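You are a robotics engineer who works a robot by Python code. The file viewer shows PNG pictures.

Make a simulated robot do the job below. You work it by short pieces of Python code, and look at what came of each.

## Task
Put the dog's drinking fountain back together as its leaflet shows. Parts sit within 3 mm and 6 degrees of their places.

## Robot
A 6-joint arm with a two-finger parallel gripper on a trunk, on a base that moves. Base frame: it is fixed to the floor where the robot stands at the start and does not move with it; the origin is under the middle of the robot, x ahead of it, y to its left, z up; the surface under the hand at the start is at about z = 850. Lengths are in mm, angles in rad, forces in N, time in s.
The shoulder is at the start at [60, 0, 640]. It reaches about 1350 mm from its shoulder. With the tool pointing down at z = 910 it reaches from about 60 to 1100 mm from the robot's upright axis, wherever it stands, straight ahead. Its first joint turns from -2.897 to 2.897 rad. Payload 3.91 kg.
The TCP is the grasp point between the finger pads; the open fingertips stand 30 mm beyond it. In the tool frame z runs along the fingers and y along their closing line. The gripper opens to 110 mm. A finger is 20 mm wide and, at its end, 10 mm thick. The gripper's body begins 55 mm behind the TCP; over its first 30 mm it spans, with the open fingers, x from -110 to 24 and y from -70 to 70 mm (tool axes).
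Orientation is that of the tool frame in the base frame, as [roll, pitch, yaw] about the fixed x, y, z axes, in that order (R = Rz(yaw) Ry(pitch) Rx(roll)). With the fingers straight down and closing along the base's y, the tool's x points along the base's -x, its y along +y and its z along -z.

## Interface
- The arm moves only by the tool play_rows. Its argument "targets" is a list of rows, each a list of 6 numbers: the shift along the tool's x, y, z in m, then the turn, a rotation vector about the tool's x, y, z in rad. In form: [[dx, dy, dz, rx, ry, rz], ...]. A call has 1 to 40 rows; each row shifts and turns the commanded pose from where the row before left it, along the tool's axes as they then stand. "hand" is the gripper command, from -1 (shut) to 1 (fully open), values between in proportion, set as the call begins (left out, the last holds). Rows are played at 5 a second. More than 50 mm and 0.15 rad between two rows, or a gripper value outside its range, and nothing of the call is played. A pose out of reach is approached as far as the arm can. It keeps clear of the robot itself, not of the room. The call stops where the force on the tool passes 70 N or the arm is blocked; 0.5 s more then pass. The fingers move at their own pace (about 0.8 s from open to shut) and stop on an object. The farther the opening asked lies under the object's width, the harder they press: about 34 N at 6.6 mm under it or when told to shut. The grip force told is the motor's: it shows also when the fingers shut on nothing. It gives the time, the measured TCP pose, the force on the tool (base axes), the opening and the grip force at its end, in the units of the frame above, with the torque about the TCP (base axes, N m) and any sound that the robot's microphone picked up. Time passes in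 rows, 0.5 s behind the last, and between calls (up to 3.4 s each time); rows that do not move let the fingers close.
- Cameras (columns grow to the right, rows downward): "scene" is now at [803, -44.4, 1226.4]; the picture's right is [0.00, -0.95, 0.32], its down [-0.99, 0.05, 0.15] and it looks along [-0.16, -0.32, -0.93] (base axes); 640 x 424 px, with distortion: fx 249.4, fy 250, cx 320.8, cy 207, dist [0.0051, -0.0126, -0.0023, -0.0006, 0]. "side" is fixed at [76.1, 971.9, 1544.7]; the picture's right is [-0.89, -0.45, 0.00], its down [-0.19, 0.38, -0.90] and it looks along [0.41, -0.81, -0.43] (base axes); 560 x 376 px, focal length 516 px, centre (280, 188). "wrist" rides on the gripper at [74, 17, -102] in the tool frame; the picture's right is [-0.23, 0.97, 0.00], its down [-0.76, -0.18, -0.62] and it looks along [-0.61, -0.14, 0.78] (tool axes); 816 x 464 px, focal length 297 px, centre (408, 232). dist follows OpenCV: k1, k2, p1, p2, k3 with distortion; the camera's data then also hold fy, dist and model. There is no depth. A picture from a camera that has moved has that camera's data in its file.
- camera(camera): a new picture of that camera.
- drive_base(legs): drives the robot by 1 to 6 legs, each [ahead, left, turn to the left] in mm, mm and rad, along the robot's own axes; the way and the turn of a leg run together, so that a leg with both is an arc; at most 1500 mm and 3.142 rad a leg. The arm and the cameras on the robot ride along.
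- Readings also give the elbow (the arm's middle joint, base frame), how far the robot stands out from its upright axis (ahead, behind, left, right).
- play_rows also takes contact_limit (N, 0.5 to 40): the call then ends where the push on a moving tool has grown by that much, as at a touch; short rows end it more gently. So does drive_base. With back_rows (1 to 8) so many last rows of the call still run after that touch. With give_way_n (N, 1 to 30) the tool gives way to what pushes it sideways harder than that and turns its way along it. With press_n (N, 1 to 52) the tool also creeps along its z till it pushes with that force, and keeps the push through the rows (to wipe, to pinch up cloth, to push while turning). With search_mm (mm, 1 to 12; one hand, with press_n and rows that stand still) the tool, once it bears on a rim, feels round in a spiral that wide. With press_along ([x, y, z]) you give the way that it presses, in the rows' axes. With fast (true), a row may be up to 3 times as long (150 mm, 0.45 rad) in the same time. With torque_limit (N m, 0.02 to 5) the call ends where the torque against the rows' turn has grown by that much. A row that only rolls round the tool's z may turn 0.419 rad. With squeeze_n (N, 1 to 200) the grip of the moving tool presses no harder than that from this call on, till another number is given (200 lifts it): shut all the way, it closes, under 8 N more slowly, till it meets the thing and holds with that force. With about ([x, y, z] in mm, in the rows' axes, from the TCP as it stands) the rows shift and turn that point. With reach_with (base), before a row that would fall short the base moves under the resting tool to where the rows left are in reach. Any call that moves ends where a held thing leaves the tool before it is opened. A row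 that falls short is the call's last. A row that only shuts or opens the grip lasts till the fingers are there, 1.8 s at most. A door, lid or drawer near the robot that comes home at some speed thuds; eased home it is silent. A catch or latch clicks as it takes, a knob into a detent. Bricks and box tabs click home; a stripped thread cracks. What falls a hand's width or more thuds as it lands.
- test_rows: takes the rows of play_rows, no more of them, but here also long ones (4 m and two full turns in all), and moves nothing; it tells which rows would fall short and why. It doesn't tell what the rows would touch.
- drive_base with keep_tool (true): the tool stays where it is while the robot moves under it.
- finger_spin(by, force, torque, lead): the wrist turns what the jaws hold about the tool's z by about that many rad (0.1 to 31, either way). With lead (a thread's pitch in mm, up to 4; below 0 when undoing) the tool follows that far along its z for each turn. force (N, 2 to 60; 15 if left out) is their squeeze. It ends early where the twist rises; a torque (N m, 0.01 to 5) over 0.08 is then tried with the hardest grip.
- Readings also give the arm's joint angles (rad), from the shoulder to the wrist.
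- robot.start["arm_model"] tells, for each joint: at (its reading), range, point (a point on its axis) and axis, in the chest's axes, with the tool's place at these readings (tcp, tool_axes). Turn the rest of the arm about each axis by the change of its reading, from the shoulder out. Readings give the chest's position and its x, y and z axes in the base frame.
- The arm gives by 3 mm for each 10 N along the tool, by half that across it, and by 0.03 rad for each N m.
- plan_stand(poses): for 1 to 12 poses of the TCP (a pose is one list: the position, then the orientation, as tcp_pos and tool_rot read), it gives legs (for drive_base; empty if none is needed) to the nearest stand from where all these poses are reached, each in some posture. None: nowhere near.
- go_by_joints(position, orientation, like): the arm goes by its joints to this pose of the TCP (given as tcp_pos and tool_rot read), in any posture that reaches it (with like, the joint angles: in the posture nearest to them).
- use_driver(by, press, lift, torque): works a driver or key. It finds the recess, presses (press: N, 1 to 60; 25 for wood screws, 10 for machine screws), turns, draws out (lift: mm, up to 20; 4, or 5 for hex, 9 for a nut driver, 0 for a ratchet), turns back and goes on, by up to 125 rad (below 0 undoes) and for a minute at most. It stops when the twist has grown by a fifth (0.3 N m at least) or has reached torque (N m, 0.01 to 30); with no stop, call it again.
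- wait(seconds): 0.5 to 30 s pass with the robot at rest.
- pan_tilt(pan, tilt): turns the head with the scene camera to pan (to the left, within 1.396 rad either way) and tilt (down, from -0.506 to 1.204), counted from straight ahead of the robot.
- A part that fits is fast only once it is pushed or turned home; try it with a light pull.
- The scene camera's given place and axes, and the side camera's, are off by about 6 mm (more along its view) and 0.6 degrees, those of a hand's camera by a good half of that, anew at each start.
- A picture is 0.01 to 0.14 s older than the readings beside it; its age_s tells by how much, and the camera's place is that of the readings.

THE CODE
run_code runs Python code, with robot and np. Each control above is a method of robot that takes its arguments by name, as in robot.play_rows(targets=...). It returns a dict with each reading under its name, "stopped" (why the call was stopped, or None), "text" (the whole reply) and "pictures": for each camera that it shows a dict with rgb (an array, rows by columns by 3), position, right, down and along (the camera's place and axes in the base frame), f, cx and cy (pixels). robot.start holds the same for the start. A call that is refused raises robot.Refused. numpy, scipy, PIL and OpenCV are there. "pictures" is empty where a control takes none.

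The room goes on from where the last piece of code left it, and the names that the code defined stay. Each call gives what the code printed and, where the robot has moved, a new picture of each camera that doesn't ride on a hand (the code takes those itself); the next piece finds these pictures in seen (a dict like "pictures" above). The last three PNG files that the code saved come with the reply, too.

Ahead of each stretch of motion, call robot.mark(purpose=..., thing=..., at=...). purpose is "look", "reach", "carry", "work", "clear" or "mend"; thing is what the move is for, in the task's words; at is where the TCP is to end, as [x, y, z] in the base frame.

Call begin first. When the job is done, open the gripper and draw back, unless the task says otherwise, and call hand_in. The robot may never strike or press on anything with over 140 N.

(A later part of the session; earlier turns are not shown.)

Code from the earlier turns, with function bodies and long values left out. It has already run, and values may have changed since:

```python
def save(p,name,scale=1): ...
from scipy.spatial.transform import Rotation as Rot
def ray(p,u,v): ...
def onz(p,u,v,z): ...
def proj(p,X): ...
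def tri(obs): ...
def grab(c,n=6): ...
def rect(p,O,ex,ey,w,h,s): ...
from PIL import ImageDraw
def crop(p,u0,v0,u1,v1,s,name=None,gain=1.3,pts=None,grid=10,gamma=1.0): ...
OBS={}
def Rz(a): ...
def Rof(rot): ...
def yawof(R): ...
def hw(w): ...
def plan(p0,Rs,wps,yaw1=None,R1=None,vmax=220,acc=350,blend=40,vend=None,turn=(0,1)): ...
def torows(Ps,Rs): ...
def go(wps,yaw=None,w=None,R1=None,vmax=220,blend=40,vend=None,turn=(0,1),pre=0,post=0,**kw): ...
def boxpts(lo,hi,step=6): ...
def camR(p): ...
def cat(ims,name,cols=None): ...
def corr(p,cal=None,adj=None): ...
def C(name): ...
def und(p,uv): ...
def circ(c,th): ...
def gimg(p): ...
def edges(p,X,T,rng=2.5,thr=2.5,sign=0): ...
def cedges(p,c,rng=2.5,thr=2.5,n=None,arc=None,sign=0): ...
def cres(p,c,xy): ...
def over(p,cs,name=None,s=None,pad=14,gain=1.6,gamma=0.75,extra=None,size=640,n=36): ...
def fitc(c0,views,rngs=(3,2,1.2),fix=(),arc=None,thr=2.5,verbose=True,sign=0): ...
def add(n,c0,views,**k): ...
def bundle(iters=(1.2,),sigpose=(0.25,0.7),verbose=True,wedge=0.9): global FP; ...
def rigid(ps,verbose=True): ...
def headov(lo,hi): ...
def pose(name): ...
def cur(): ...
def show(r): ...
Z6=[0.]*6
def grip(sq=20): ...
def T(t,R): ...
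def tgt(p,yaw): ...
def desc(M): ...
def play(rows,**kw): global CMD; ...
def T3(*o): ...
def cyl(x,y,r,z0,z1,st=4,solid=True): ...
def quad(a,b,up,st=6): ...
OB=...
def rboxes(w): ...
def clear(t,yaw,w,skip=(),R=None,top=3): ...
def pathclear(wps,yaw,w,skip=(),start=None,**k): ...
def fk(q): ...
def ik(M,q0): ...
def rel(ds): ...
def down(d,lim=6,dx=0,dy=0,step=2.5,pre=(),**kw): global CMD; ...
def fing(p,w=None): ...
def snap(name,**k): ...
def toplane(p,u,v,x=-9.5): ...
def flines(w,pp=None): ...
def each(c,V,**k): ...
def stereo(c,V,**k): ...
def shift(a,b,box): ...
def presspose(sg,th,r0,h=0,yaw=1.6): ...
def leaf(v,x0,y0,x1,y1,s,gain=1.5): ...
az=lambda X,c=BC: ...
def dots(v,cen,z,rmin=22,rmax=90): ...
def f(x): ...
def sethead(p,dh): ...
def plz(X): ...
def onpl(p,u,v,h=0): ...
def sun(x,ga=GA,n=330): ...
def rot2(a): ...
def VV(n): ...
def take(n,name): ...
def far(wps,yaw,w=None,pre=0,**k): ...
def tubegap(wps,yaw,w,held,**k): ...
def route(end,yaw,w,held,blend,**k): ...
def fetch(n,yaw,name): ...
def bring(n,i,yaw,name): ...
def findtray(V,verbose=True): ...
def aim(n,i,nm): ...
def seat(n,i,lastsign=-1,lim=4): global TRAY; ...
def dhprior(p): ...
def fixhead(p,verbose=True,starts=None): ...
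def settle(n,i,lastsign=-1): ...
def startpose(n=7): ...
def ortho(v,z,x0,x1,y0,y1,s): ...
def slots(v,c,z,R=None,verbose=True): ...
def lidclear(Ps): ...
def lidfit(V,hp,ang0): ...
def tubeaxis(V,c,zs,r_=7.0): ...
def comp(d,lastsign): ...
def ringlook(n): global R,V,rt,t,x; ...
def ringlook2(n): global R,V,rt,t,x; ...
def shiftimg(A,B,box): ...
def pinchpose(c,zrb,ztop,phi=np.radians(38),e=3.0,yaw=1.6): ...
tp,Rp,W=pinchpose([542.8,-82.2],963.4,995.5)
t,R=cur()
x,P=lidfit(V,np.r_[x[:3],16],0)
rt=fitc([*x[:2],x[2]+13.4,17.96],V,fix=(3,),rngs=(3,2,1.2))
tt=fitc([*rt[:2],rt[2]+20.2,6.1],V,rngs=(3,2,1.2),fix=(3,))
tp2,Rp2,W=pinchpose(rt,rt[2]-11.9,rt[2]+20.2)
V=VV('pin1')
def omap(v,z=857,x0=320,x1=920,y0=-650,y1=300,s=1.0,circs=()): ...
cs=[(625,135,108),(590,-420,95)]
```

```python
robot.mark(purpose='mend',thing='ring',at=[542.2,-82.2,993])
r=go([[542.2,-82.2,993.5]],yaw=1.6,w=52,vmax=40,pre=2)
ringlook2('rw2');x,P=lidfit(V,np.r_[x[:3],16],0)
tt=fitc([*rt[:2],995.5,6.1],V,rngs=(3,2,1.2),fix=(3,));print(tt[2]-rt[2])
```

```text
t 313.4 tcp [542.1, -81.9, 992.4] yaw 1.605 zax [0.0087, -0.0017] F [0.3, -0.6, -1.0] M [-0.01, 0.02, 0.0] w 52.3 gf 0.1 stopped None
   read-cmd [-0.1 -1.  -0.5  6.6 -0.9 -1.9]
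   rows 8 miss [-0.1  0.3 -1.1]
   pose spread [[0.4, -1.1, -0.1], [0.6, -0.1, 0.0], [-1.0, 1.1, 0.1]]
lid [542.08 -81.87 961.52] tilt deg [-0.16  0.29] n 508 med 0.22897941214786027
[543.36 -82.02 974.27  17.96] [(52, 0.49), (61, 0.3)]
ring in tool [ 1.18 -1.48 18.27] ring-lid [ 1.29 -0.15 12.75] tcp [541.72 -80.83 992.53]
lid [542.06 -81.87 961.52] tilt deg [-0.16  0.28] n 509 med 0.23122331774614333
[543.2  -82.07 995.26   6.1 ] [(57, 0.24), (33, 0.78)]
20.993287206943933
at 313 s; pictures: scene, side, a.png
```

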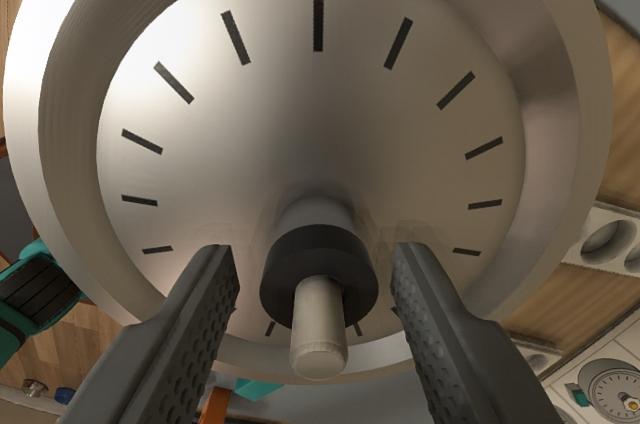

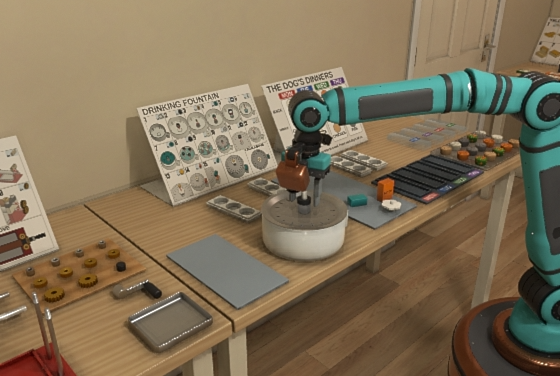

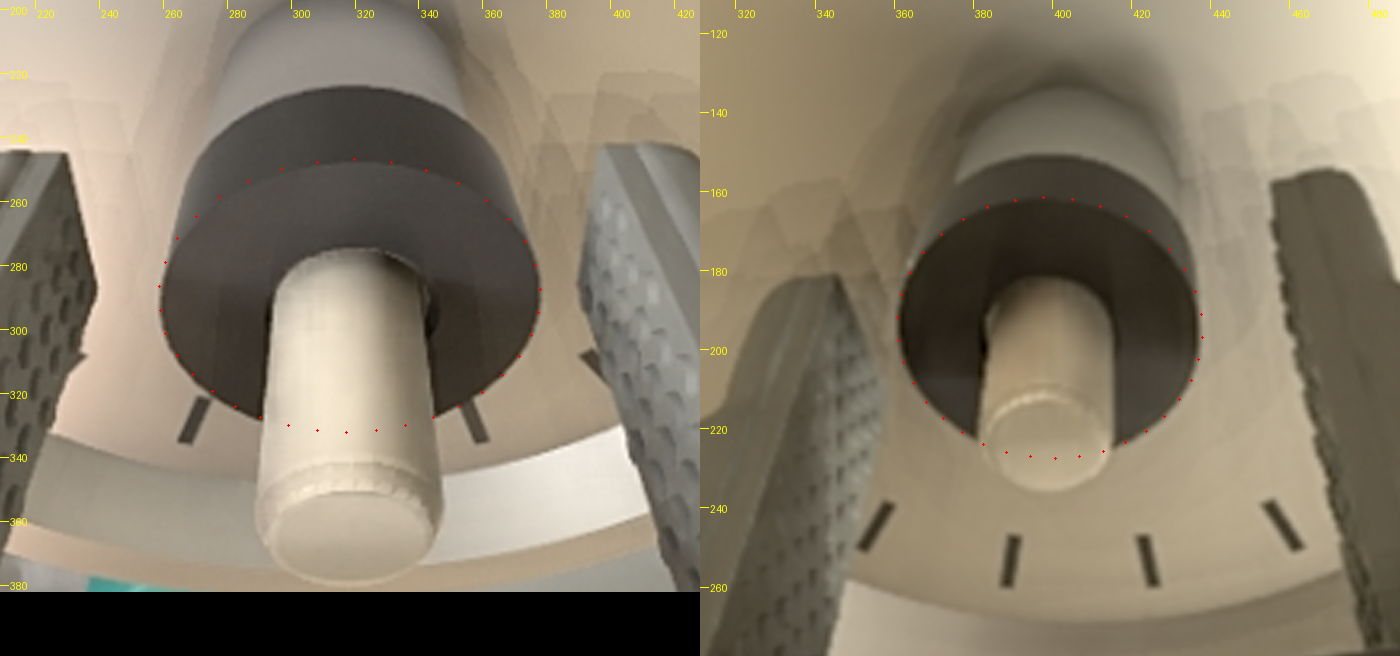

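```python
r=play(rel([[1.0,-0.9,0.5]])+[Z6],hand=-1,squeeze_n=12)
t,R=cur();robot.mark(purpose='mend',thing='ring',at=[541,-27,970])
r=go([[t[0],t[1],1046],[541,-27,1046],[541,-27,976]],yaw=1.6,blend=[9,25],vmax=110,vend=(25,5))
o=snap('rd0',cams=('scene','wrist','side'));V=VV('rd0');t,R=cur()
rt=fitc([*(t+R@[0.3,0,18.7]),17.96],V,fix=(3,),arc=-0.3,rngs=(3,2,1.2));print('ring in tool',R.T@(rt[:3]-t),t)
x,P=lidfit(V,np.array([542.1,-81.9,961.6,16]),0)
cat([over(C(v),[rt,[*x[:3],16],[*x[:2],995.4,6.1]],size=700,pad=50) for v in V],'a.png')
```

```text
t 314.3 tcp [542.8, -82.2, 993.0] yaw 1.607 zax [0.0037, -0.0019] F [-1.4, 0.4, 0.8] M [-0.01, 0.05, 0.0] w 39.8 gf 0.0 stopped None
   read-cmd [-0.4 -0.4 -0.4  1.6 -1.1  0.1]
t 316.9 tcp [542.6, -28.1, 976.6] yaw 1.599 zax [-0.0056, -0.0012] F [0.2, -0.2, 0.6] M [-0.04, 0.01, -0.02] w 11.5 gf 0.0 stopped None
    heard: snap
   read-cmd [ 1.2 -1.5  0.1 -4.  -2.2 -1.3]
   rows 10 miss [ 1.6 -1.1  0.6]
   pose spread [[0.8, -1.5, 0.3], [0.2, -0.1, 0.1], [-0.9, 1.6, -0.4]]
[541.81 -27.04 957.22  17.96] [(10, 0.44), (17, 0.57)]
ring in tool [ 0.38 -0.07 19.07] [541.84 -26.61 976.29]
lid [542.82 -81.36 961.55] tilt deg [ 0.09 -0.09] n 484 med 0.24035839398765602
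at 317 s; pictures: scene, side, a.png
```

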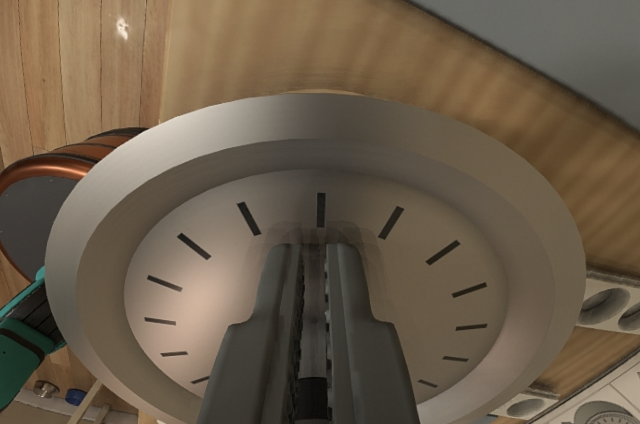

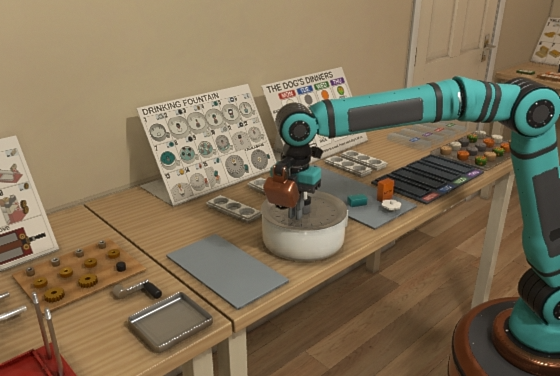

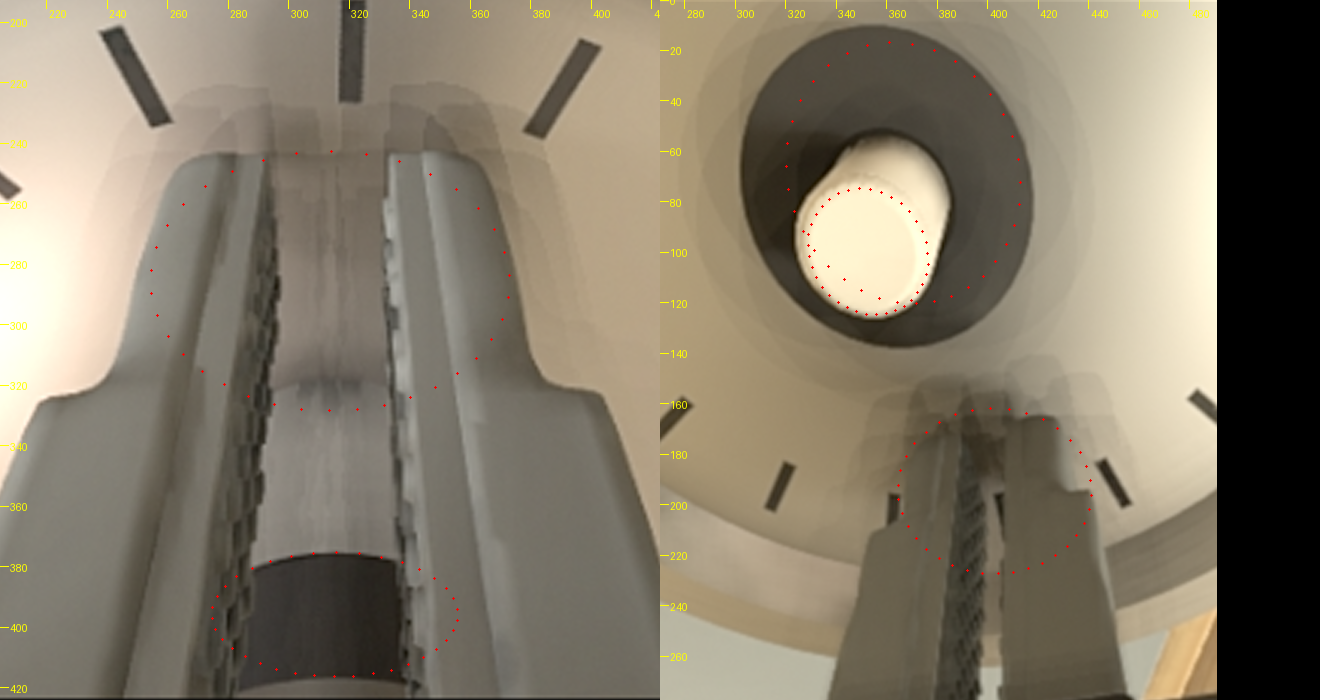

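```python
for v in V:
    a=fitc([*x[:2],x[2]+13.3,17.96],[v],fix=(3,) if v.endswith('wr') else (0,1,3),rngs=(4,2,1.2))
rt=fitc([*x[:2],x[2]+13.3,17.96],V,fix=(3,),rngs=(4,2,1.2))
rb=fitc([*rt[:2],rt[2]-11.9,17.96],[V[0]],fix=(0,1,3),rngs=(3,2,1.2),arc=0.5)
tt=fitc([*rt[:2],995.4,6.1],V,fix=(3,),rngs=(4,2,1.2))
print(rt[2]-x[2],rb[2]-x[2],tt[2]-x[2])
cat([over(C(v),[rt,rb,tt],size=800,pad=20) for v in V],'a.png');save(OBS['rd0_wr'],'b.png',1.6)
```

```text
[542.82 -81.36 974.88  17.96] [(13, 0.36)]
[543.28 -81.66 974.66  17.96] [(70, 0.08)]
[543.25 -81.68 974.77  17.96] [(13, 0.22), (70, 0.11)]
[543.25 -81.68 962.47  17.96] [(10, 0.13)]
[ 541.86  -82.65 1000.81    6.1 ] [(59, 0.39)]
13.221580577995951 0.9150519360932776 39.25526381841746
at 317 s; pictures: a.png, b.png
```

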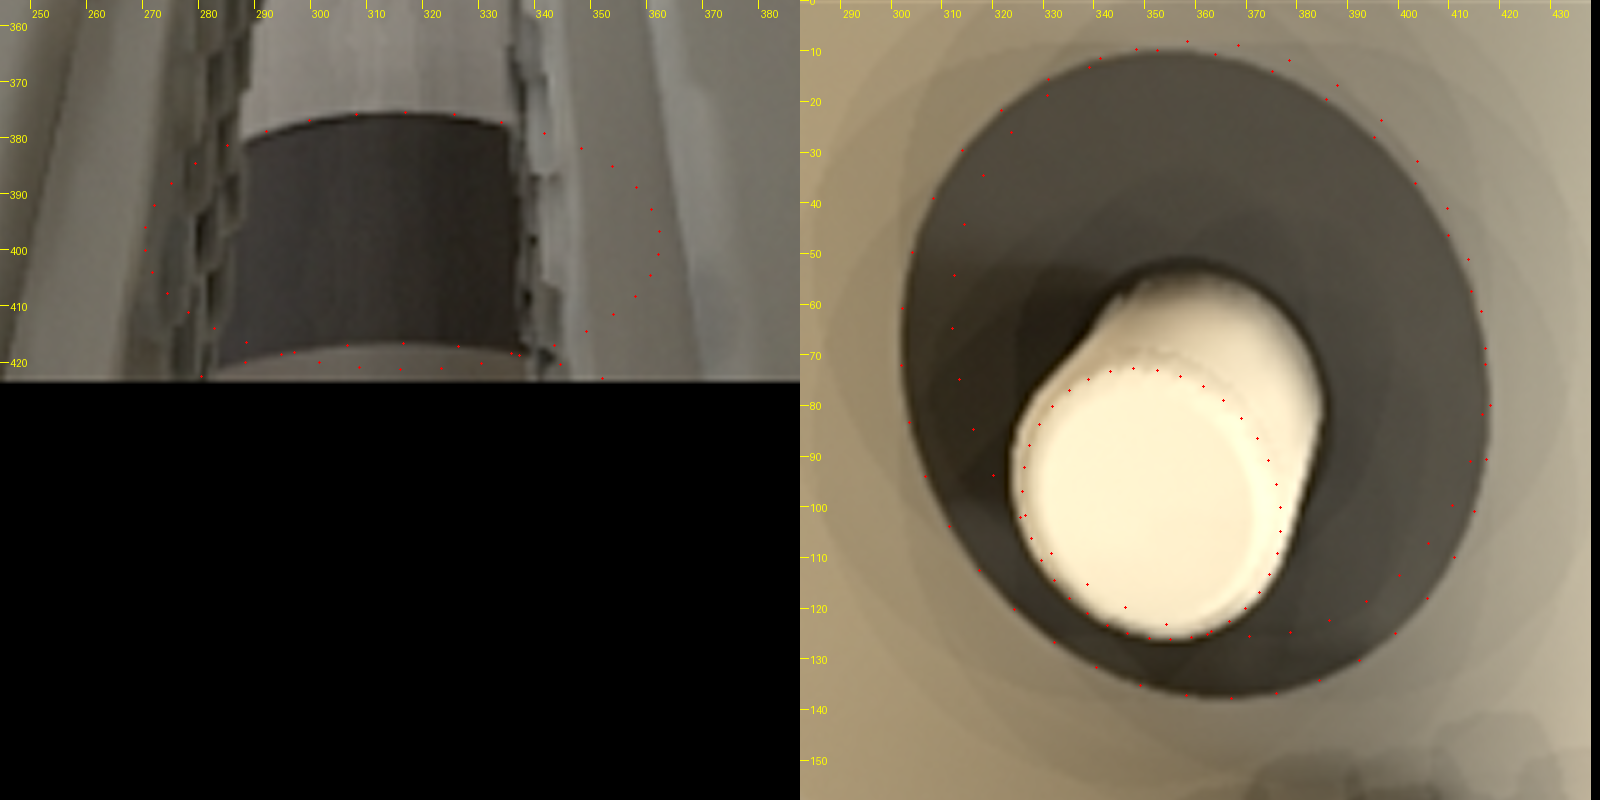

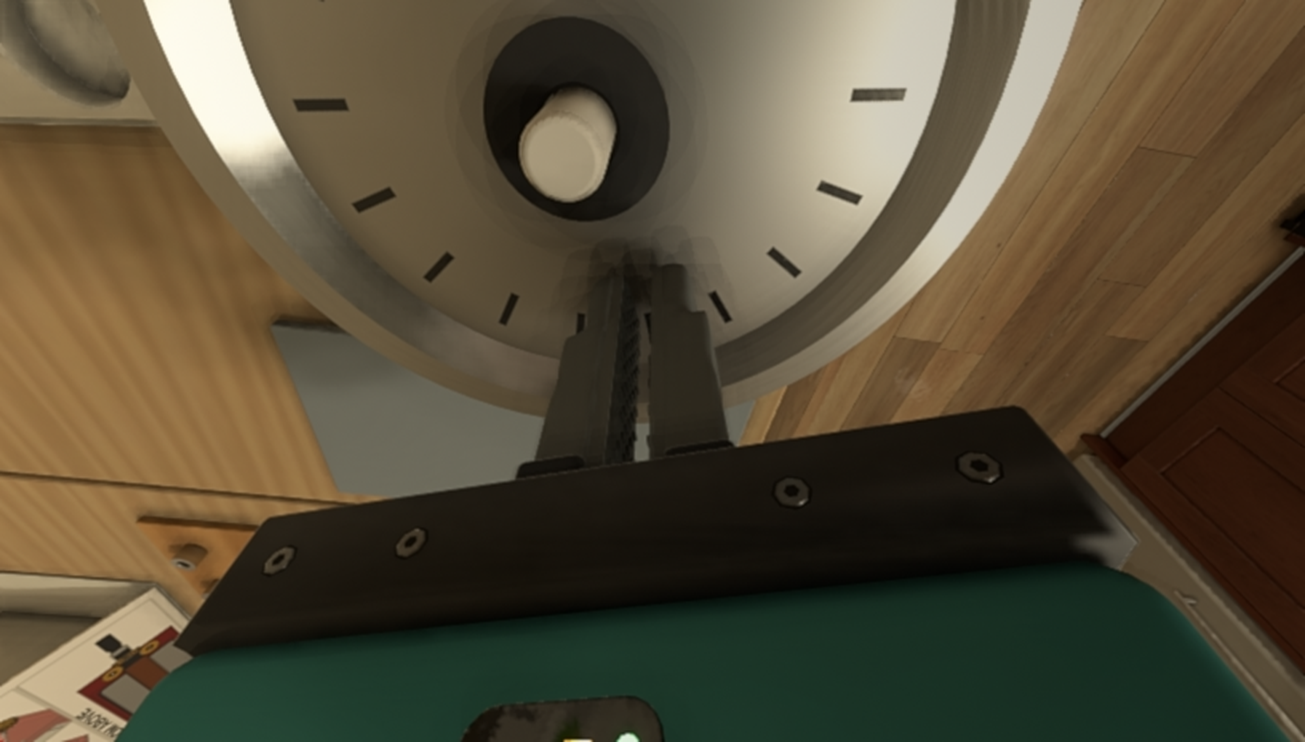

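```python
cx=np.array([543.0,-81.8])
OB['tubeasm']=np.concatenate([cyl(*cx,7,963,995.5,2),cyl(*cx,18,963,975,2)])
OB['lid']=np.concatenate([cyl(*cx,108.2,945,947.2,solid=False),cyl(*cx,98,945,947.2,solid=False),cyl(*cx,86,936,938),cyl(*cx,16,940,962)])
OB['bowl']=cyl(*cx,104,853,946,solid=False)
tp,Rp,W=pinchpose(cx,963.0,995.2,e=3.2)
wps=[tp+[-1,42,0],tp];kw=dict(R1=Rp,vmax=70,blend=15,turn=(0,0.6),vend=(20,4))
pathclear(wps,None,56,**kw)
robot.mark(purpose='mend',thing='ring',at=list(map(float,tp)))
r=go(wps,w=56,pre=2,**kw)
o=snap('pin2');V=VV('pin2');t,R=cur()
rt=fitc([*cx,974.9,17.96],V,fix=(3,),rngs=(4,3,2,1.2));tt=fitc([*rt[:2],rt[2]+20.4,6.1],V,rngs=(3,2,1.2),fix=(3,));print('tube over ring',tt[2]-rt[2])
tp2,Rp2,W=pinchpose(rt,rt[2]-11.9,rt[2]+20.2);dd=R.T@(tp2-t);print('want-is (tool)',dd)
cat([over(C(v),[rt,tt],size=800,pad=30) for v in V],'a.png')
```

```text
path clearance [((6.8, 'lid', 'f1'), 0), ((6.8, 'lid', 'f1'), 1), ((7.0, 'lid', 'f1'), 6)] rows 10
t 320.4 tcp [522.9, -83.6, 995.9] yaw 1.598 zax [0.6196, 0.0205] F [-0.4, 0.0, 0.5] M [0.02, -0.01, 0.01] w 56.4 gf 0.0 stopped None
   read-cmd [-0.4 -1.1  0.   0.8 -1.3 -3.8]
   rows 12 miss [-0.9  -1.24 -0.17]
   pose spread [[0.2, -1.2, 0.7], [0.6, -0.2, -0.1], [-0.8, 1.4, -0.7]]
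[542.43 -82.18 975.22  17.96] [(50, 0.3), (51, 0.34)]
[542.75 -82.46 995.61   6.1 ] [(50, 0.35), (22, 0.58)]
tube over ring 20.391216110158553
want-is (tool) [ 0.36 -1.11 -0.88]
at 320 s; pictures: scene, side, a.png
```

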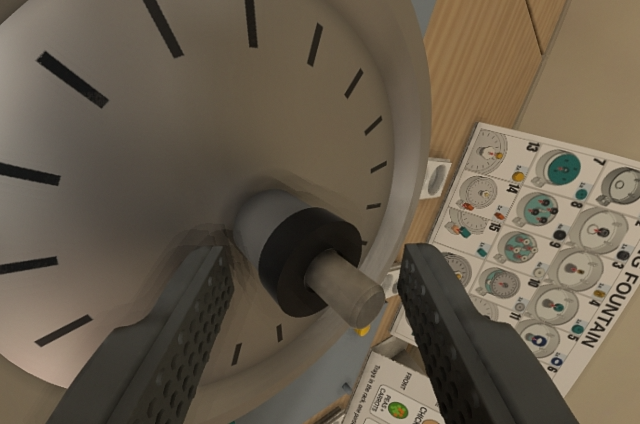

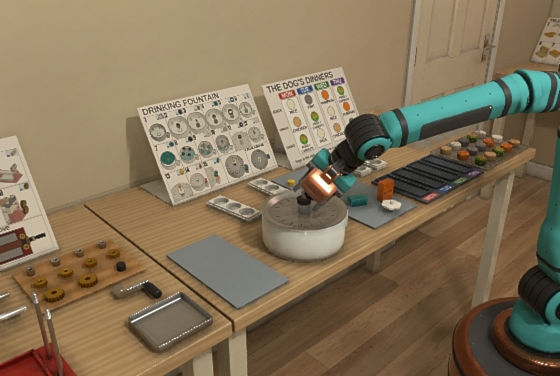

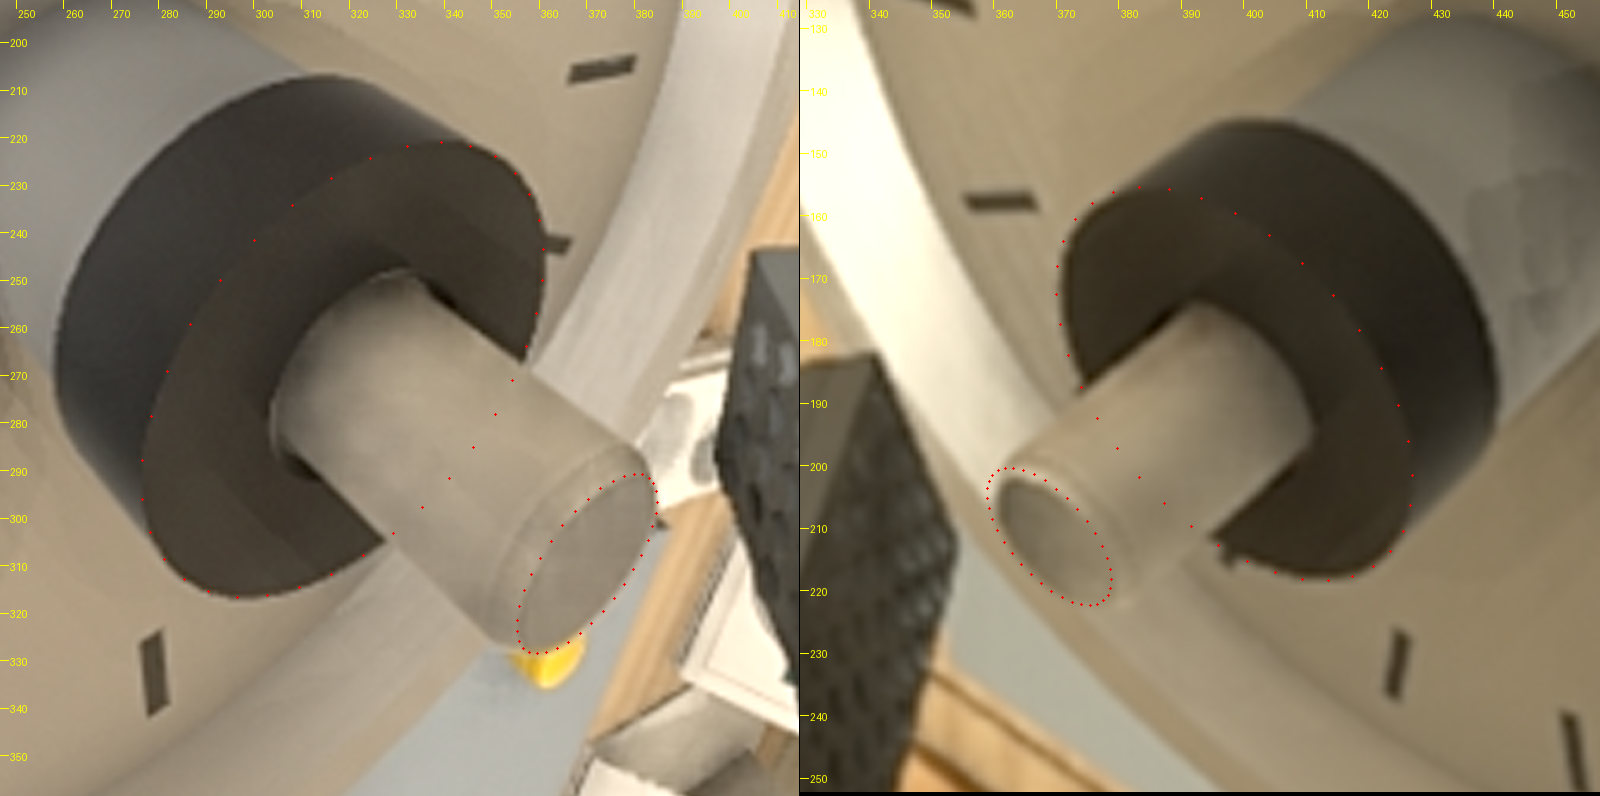

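```python
r=play([[0,-0.0009,-0.0007,0,0,0],Z6],hand=hw(42))
for sq in (3.5,5.5,8,12):
    r=play([Z6]*2,hand=-1,squeeze_n=sq)
    if 'heard' in r['text'] or r['gripper_width']<34: break
o=snap('pin3');V=VV('pin3')
cat([over(C(v),[rt,tt],size=800,pad=60) for v in V],'a.png')
```

```text
t 321.4 tcp [524.1, -84.2, 997.1] yaw 1.594 zax [0.6181, 0.0149] F [-0.3, 0.2, -0.5] M [-0.01, -0.03, -0.04] w 44.6 gf 0.0 stopped None
   read-cmd [ 0.5 -1.7  0.1 -0.7 -6.9 -7.8]
t 326.7 tcp [523.6, -82.2, 997.9] yaw 1.595 zax [0.615, 0.0146] F [1.2, 0.3, 1.4] M [0.02, 0.05, 0.04] w 36.2 gf 3.2 stopped None
    mean force: [-0.45, 0.13, 1.07]
    heard: pop
   read-cmd [ 0.   0.3  0.9 -3.8 -7.2 -6.8]
   pose spread [[0.1, -0.4, 0.6], [-0.0, -0.1, -0.0], [-0.1, 0.5, -0.6]]
at 327 s; pictures: scene, side, a.png
```

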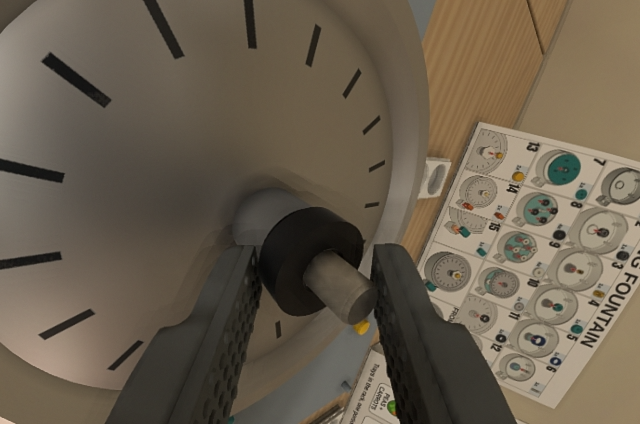

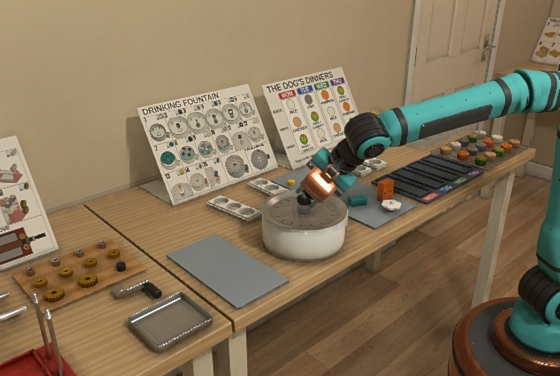

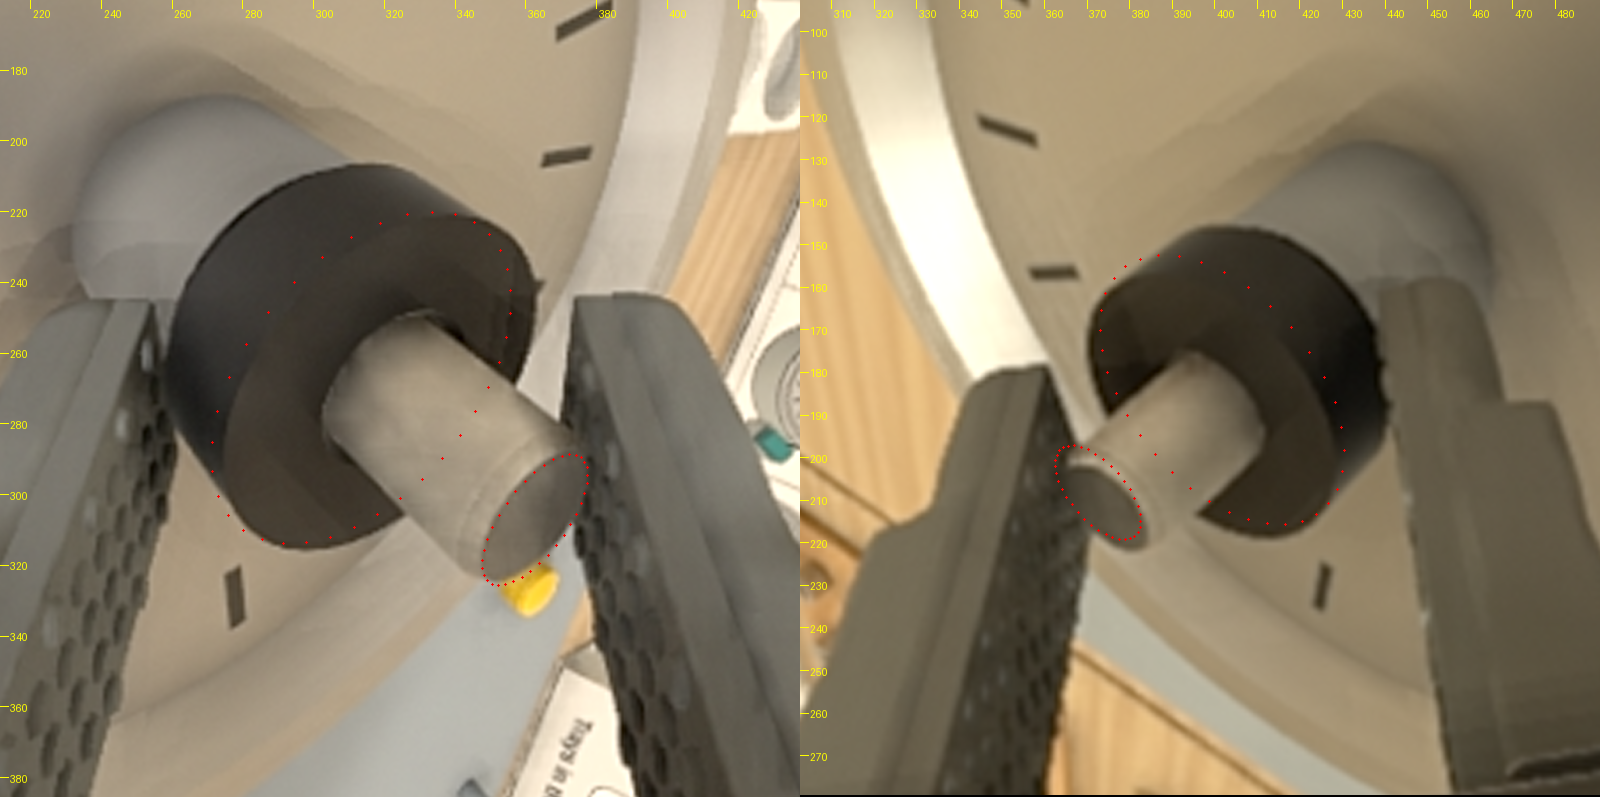

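```python
robot.mark(purpose='mend',thing='ring',at=[542.8,-81.8,993])
r=go([[542.8,-81.8,993.8]],yaw=1.6,w=48,vmax=40,pre=2)
ringlook2('rw3');x,P=lidfit(V,np.r_[x[:3],16],0)
tt=fitc([*rt[:2],995.5,6.1],V,rngs=(3,2,1.2),fix=(3,));print(tt[2]-rt[2])
```

```text
t 329.2 tcp [543.3, -82.8, 993.1] yaw 1.607 zax [0.0036, 0.0011] F [0.2, 0.4, -0.8] M [-0.01, 0.01, 0.0] w 48.5 gf 0.0 stopped None
   read-cmd [ 0.4 -0.5 -0.5 -1.2 -2.3  0.6]
   rows 8 miss [ 0.5 -1.  -0.7]
   pose spread [[0.4, -1.0, -0.6], [0.2, -0.1, -0.1], [-0.6, 1.1, 0.7]]
lid [542.53 -80.96 961.84] tilt deg [-0.01  0.14] n 490 med 0.22911155680893602
[543.88 -80.74 974.69  17.96] [(52, 0.32), (60, 0.48)]
ring in tool [-1.01 -0.96 19.05] ring-lid [ 1.35  0.22 12.85] tcp [542.89 -81.81 993.74]
lid [542.57 -80.91 961.84] tilt deg [-0.03  0.16] n 490 med 0.21965119866624175
[543.65 -81.76 995.29   6.1 ] [(56, 0.28), (35, 0.4)]
20.6059354791779
at 329 s; pictures: scene, side, a.png
```

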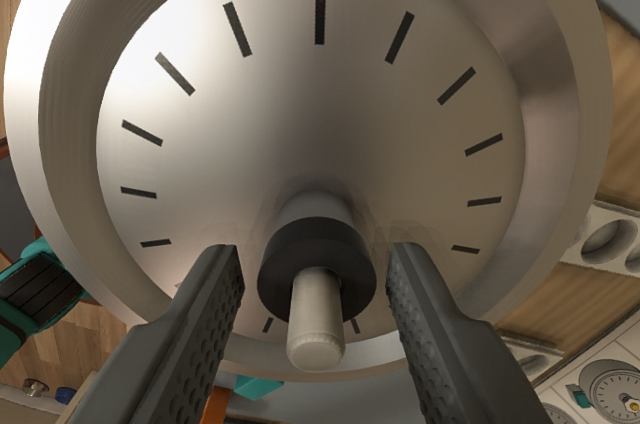

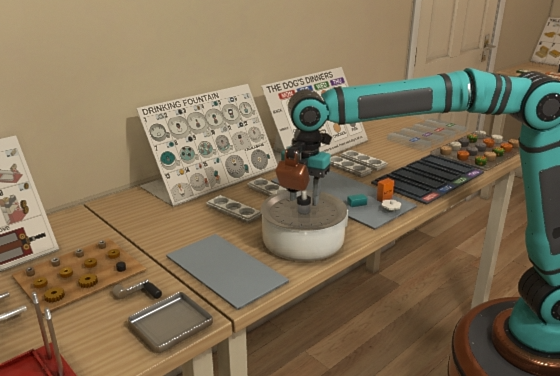

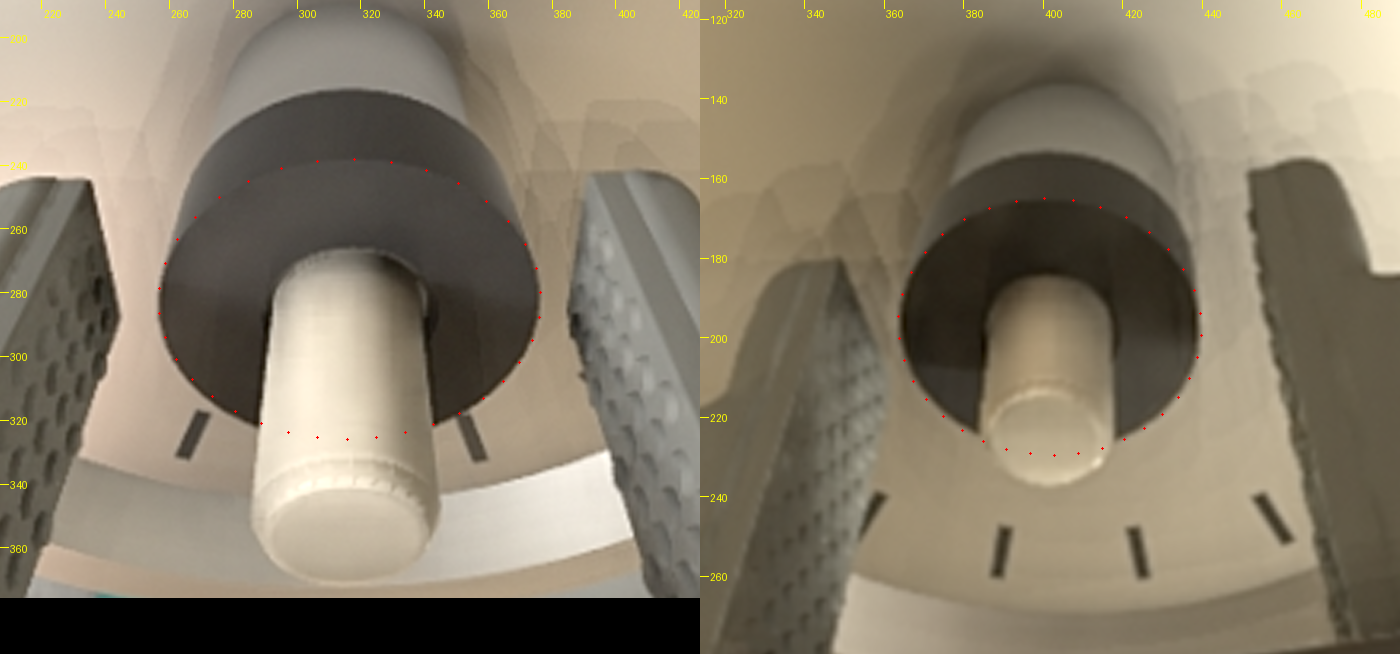

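```python
r=grip(8)
```

```text
t 330.5 tcp [543.7, -83.0, 993.5] yaw 1.606 zax [0.0006, 0.0] F [-0.1, -0.1, 0.1] M [-0.01, 0.01, 0.04] w 34.7 gf 4.5 stopped None
    mean force: [0.04, 0.29, -0.08]
   read-cmd [ 0.8 -0.7 -0.1 -4.2 -3.4 -0.4]
at 331 s; pictures: scene, side
```

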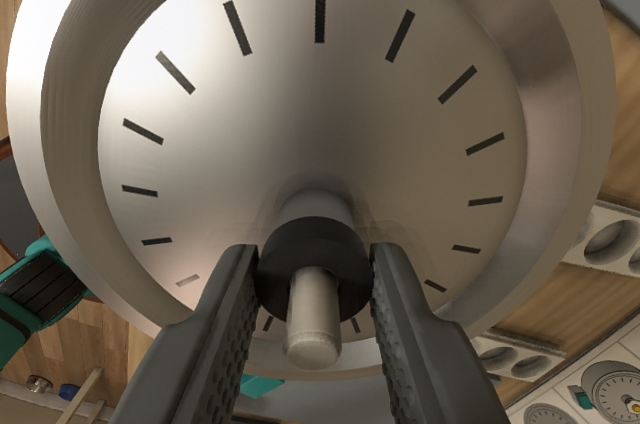

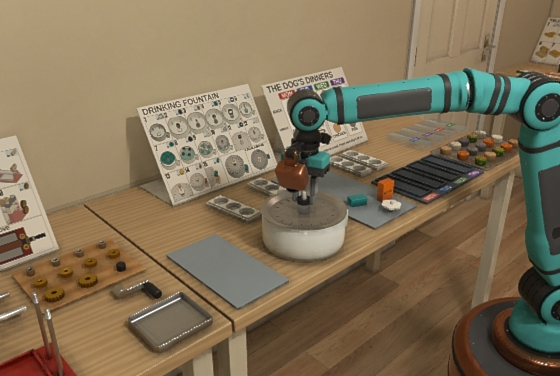

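```python
robot.mark(purpose='mend',thing='ring',at=[541,-27,970])
r=play(rel([[0,0,3]]+[[0,0,5]]*8),contact_limit=2.5)
if not r['stopped'] and 'heard' not in r['text']:
    t,R=cur()
    r=go([[t[0],t[1]+2,1044],[541,-27,1044],[541,-27,974]],yaw=1.6,blend=[6,25],vmax=110,vend=(25,5))
o=snap('rd1');V=VV('rd1');t,R=cur()
rt=fitc([*(t+R@[-1,0,19]),17.96],V,fix=(3,),arc=-0.3,rngs=(3,2,1.2));print('ring in tool',R.T@(rt[:3]-t),t)
x,P=lidfit(V,np.array([542.5,-81.4,961.6,16]),0);print('gap',rt[2]-11.9-(x[2]-23.85))
cat([over(C(v),[rt,[*x[:3],16],[*x[:2],995.4,6.1]],size=700,pad=50) for v in V],'a.png')
```

```text
t 332.8 tcp [544.3, -82.6, 1036.4] yaw 1.606 zax [0.0006, 0.0] F [-0.2, 0.2, 0.7] M [-0.03, -0.01, -0.01] w 34.7 gf 5.4 stopped None
   read-cmd [ 1.5 -0.1 -0.2 -4.2 -3.4 -0.4]
t 334.9 tcp [539.9, -26.7, 973.2] yaw 1.597 zax [-0.0005, 0.003] F [0.3, -0.3, -0.1] M [0.05, -0.05, -0.03] w 34.7 gf 4.7 stopped None
   read-cmd [ 0.2  0.  -1.2 -4.7 -0.4 -3.8]
   rows 8 miss [-1.1  0.3 -0.8]
   pose spread [[0.1, -1.0, -0.6], [0.5, -0.1, 0.6], [-0.6, 1.1, -0.0]]
[539.64 -24.73 954.89  17.96] [(53, 0.15), (54, 0.3)]
ring in tool [-0.91  0.1  18.89] [539.78 -25.7  973.78]
lid [542.83 -81.22 961.46] tilt deg [-0.04 -0.08] n 535 med 0.2256252224950466
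gap 5.381406221069142
at 335 s; pictures: scene, side, a.png
```

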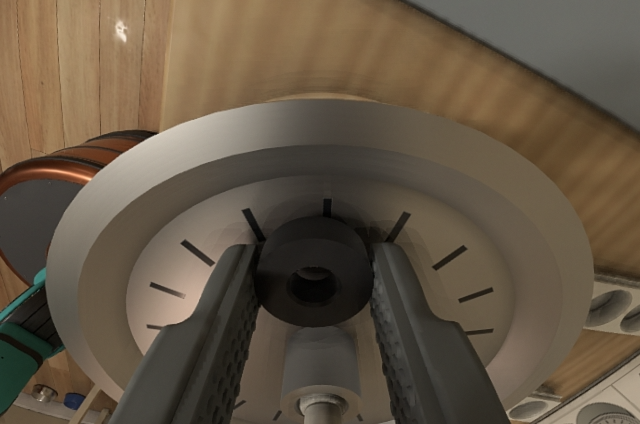

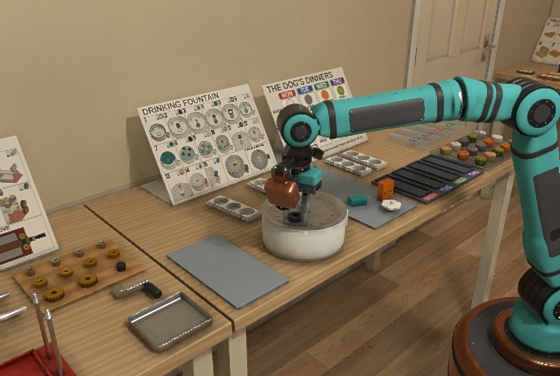

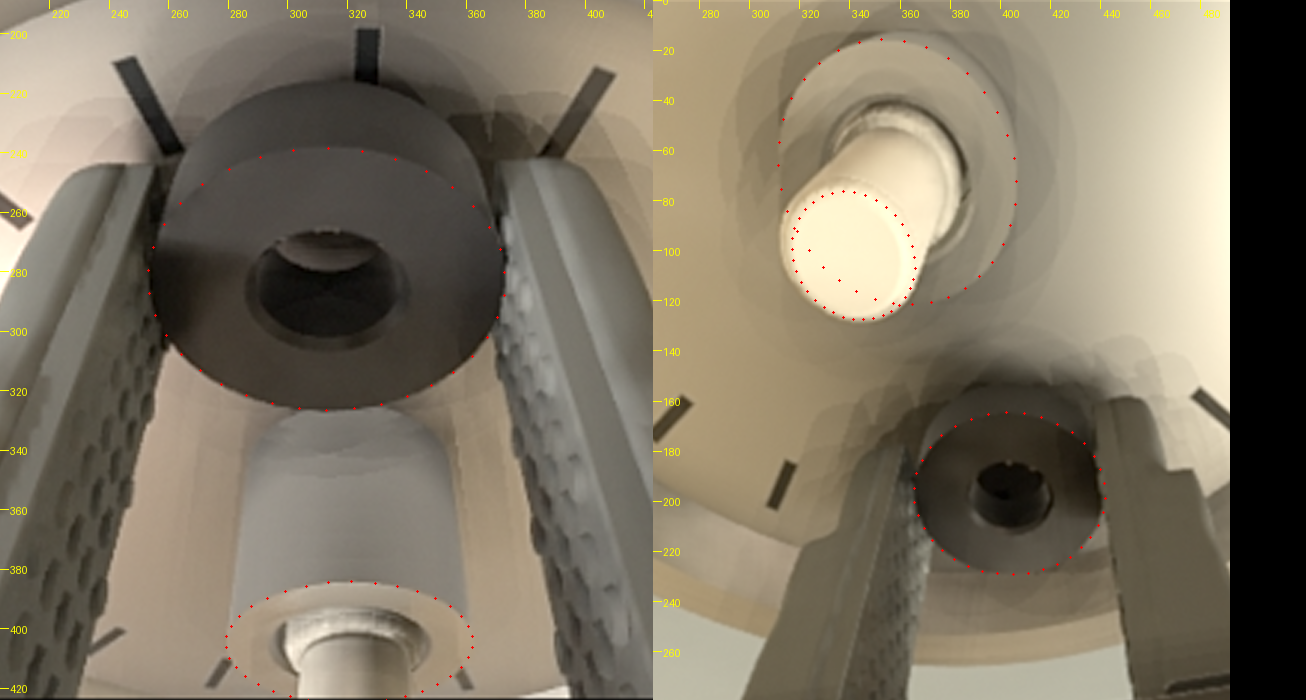

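```python
r=down(6.5,2,step=2.2)
robot.mark(purpose='mend',thing='lid',at=[542.8,-81.2,973])
r=go([[541.5,-45,973.5],[542.8,-81.2,973.5]],yaw=1.6,w=47,pre=3,vmax=90,vend=(25,5))
o=snap('lid2_g0');V=VV('lid2_g0');t,R=cur()
x,P=lidfit(V,np.array([542.8,-81.2,961.6,16]),0);print('hub in tool',R.T@(x[:3]-t))
if np.abs((R.T@(x[:3]-t))[:2]).max()<2: r=grip(30)
cat([over(C(v),[[*x[:3],16]],size=700,pad=80) for v in V],'a.png')
```

```text
t 336.2 tcp [540.2, -26.7, 969.2] yaw 1.597 zax [-0.0005, 0.003] F [-0.4, 0.2, -0.4] M [0.02, -0.02, 0.01] w 34.7 gf 5.3 stopped stopped in row 3: the force on the tool changed by as much as was asked; the commanded pose now lies on the row's line, as far along as the tool got
    stopped in row 3: the force on the tool changed by as much as was asked; the commanded pose now lies on the row's line, as far along as the tool got
   read-cmd [ 0.5  0.   1.3 -4.7 -0.4 -3.8]
t 338.6 tcp [543.3, -81.1, 973.5] yaw 1.598 zax [0.0055, 0.0021] F [-0.3, 0.5, -0.5] M [-0.03, 0.04, -0.03] w 46.7 gf 0.1 stopped None
   read-cmd [ 0.8  0.1  0.5  0.8  1.7 -6.2]
   rows 8 miss [0.5 0.1 0. ]
   pose spread [[0.3, -0.5, 0.2], [0.7, 0.1, 0.2], [-1.0, 0.4, -0.5]]
lid [542.46 -81.29 961.63] tilt deg [-0.07 -0.04] n 517 med 0.21912717013402658
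hub in tool [ 0.67  0.6  11.65]
t 339.4 tcp [544.0, -80.4, 972.5] yaw 1.599 zax [0.0055, 0.0022] F [0.2, 0.2, 0.2] M [-0.01, 0.01, -0.02] w 31.2 gf 28.7 stopped None
    mean force: [-0.14, -0.21, 0.25]
   read-cmd [ 1.5  0.8 -0.5  0.8  1.8 -5.2]
at 339 s; pictures: scene, side, a.png
```

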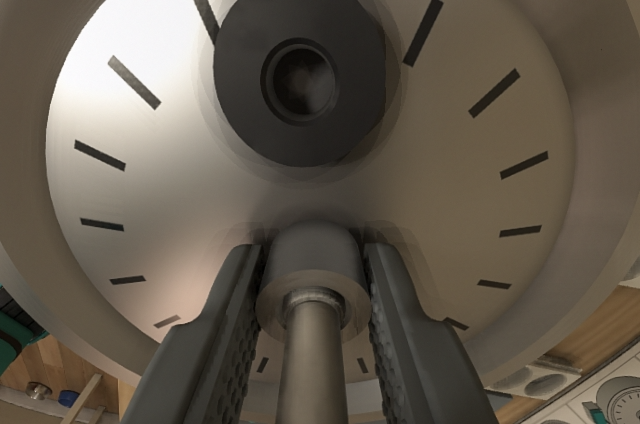

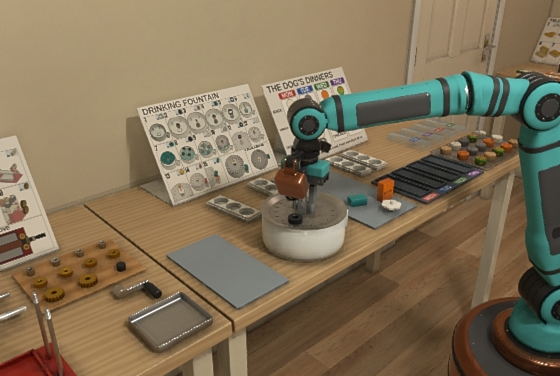

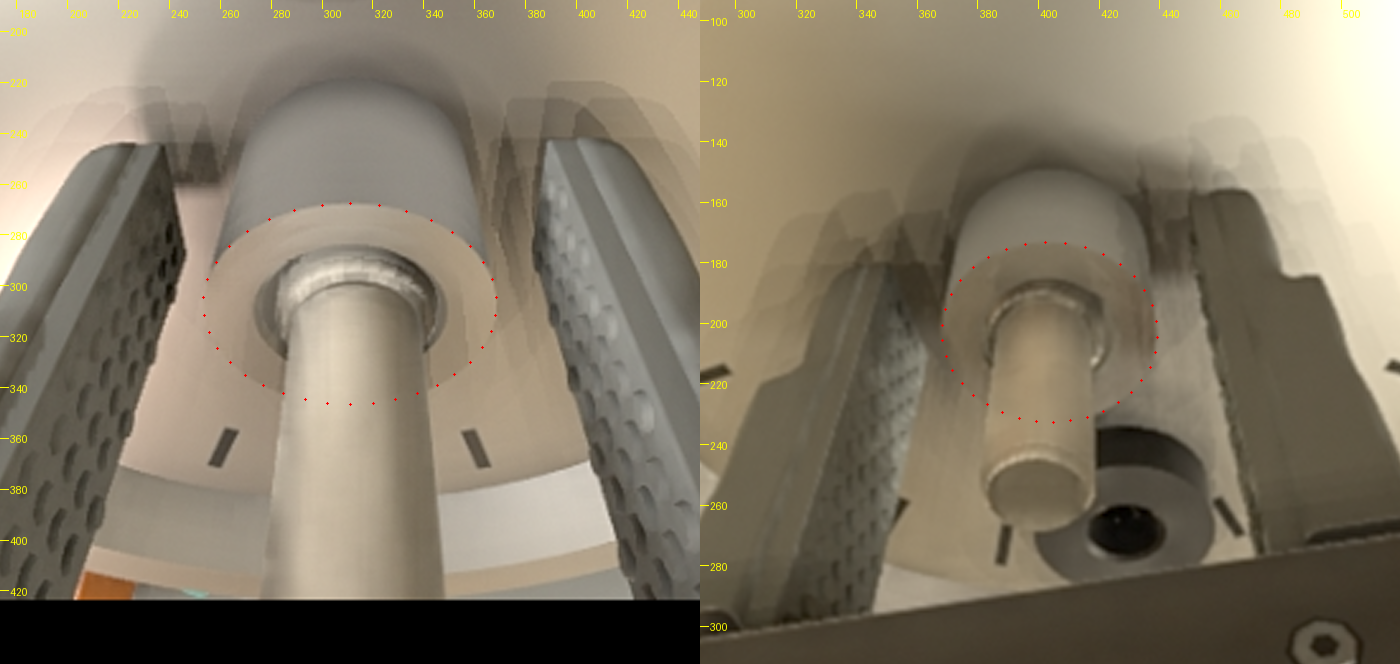

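```python
t,R=cur();LP=np.array([655.,130.])
wps=[[t[0]-0.3,t[1],1056],[LP[0],LP[1],1040],[LP[0],LP[1],902]];kw=dict(blend=[10,60],vmax=170,vend=(25,5))
Ps,Rr=plan(t+[0,0,35],R,wps,1.6,**kw);print(robot.test_rows(targets=rel([[0,0,35]])+torows(Ps,Rr))['text']);print(np.round(Ps))
```

```text
every row is in reach
[[ 544.  -80. 1008.]
 [ 544.  -80. 1016.]
 [ 544.  -80. 1039.]
 [ 553.  -63. 1055.]
 [ 569.  -33. 1052.]
 [ 584.   -4. 1050.]
 [ 600.   26. 1048.]
 [ 616.   56. 1046.]
 [ 631.   85. 1043.]
 [ 646.  113. 1030.]
 [ 654.  128. 1002.]
 [ 655.  130.  969.]
 [ 655.  130.  938.]
 [ 655.  130.  916.]
 [ 655.  130.  906.]
 [ 655.  130.  902.]]
at 339 s; pictures: scene, side
```

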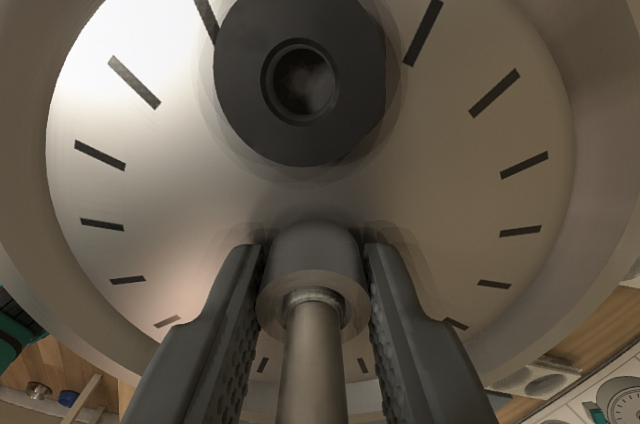

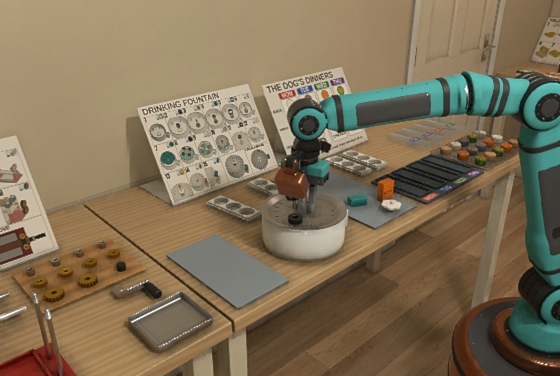

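```python
robot.mark(purpose='mend',thing='lid',at=[655,130,896])
r=play(rel([[0,0,d] for d in (3,6,8,11,14,14,11,5)]))
print(r['ft_force'])
r=go([[LP[0],LP[1],1048],[LP[0],LP[1],902]],yaw=1.6,blend=55,vmax=170,vend=(25,5))
r=down(9,4,step=2.2)
o=snap('lid2_s',cams=('scene','wrist','side'));V=VV('lid2_s');t,R=cur()
x,P=lidfit(V,np.r_[t+R@[0.6,0,11.65],16],0);LID2=x.copy();print('hub in tool',R.T@(x[:3]-t))
```

```text
t 341.4 tcp [542.6, -81.8, 1044.9] yaw 1.599 zax [0.0055, 0.0022] F [0.2, -0.7, -2.4] M [0.02, 0.01, -0.02] w 31.2 gf 28.7 stopped None
   read-cmd [ 0.  -0.8 -0.1  0.8  1.8 -5.2]
[0.2, -0.7, -2.4]
t 344.8 tcp [655.4, 130.3, 902.3] yaw 1.604 zax [0.0056, 0.0002] F [0.2, -0.2, -1.9] M [-0.01, 0.02, 0.03] w 31.2 gf 28.3 stopped None
   read-cmd [ 1.6 -0.8  0.7  6.4  2.  -1.6]
   rows 14 miss [0.4 0.3 0.3]
t 346.4 tcp [655.1, 129.3, 897.5] yaw 1.604 zax [0.0056, 0.0002] F [-0.3, 0.6, 1.4] M [-0.1, 0.28, -0.07] w 31.2 gf 28.4 stopped stopped in row 5: the force on the tool changed by as much as was asked; the commanded pose now lies on the row's line, as far along as the tool got
    stopped in row 5: the force on the tool changed by as much as was asked; the commanded pose now lies on the row's line, as far along as the tool got
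   read-cmd [ 1.4 -1.8  4.9  6.4  2.  -1.6]
   pose spread [[0.0, -1.2, 1.2], [-0.3, 0.1, -0.1], [0.2, 1.1, -1.1]]
lid [655.03 130.07 885.43] tilt deg [ 0.   -0.12] n 561 med 0.2144981713840567
hub in tool [ 0.41  0.07 10.88]
at 346 s; pictures: scene, side
```

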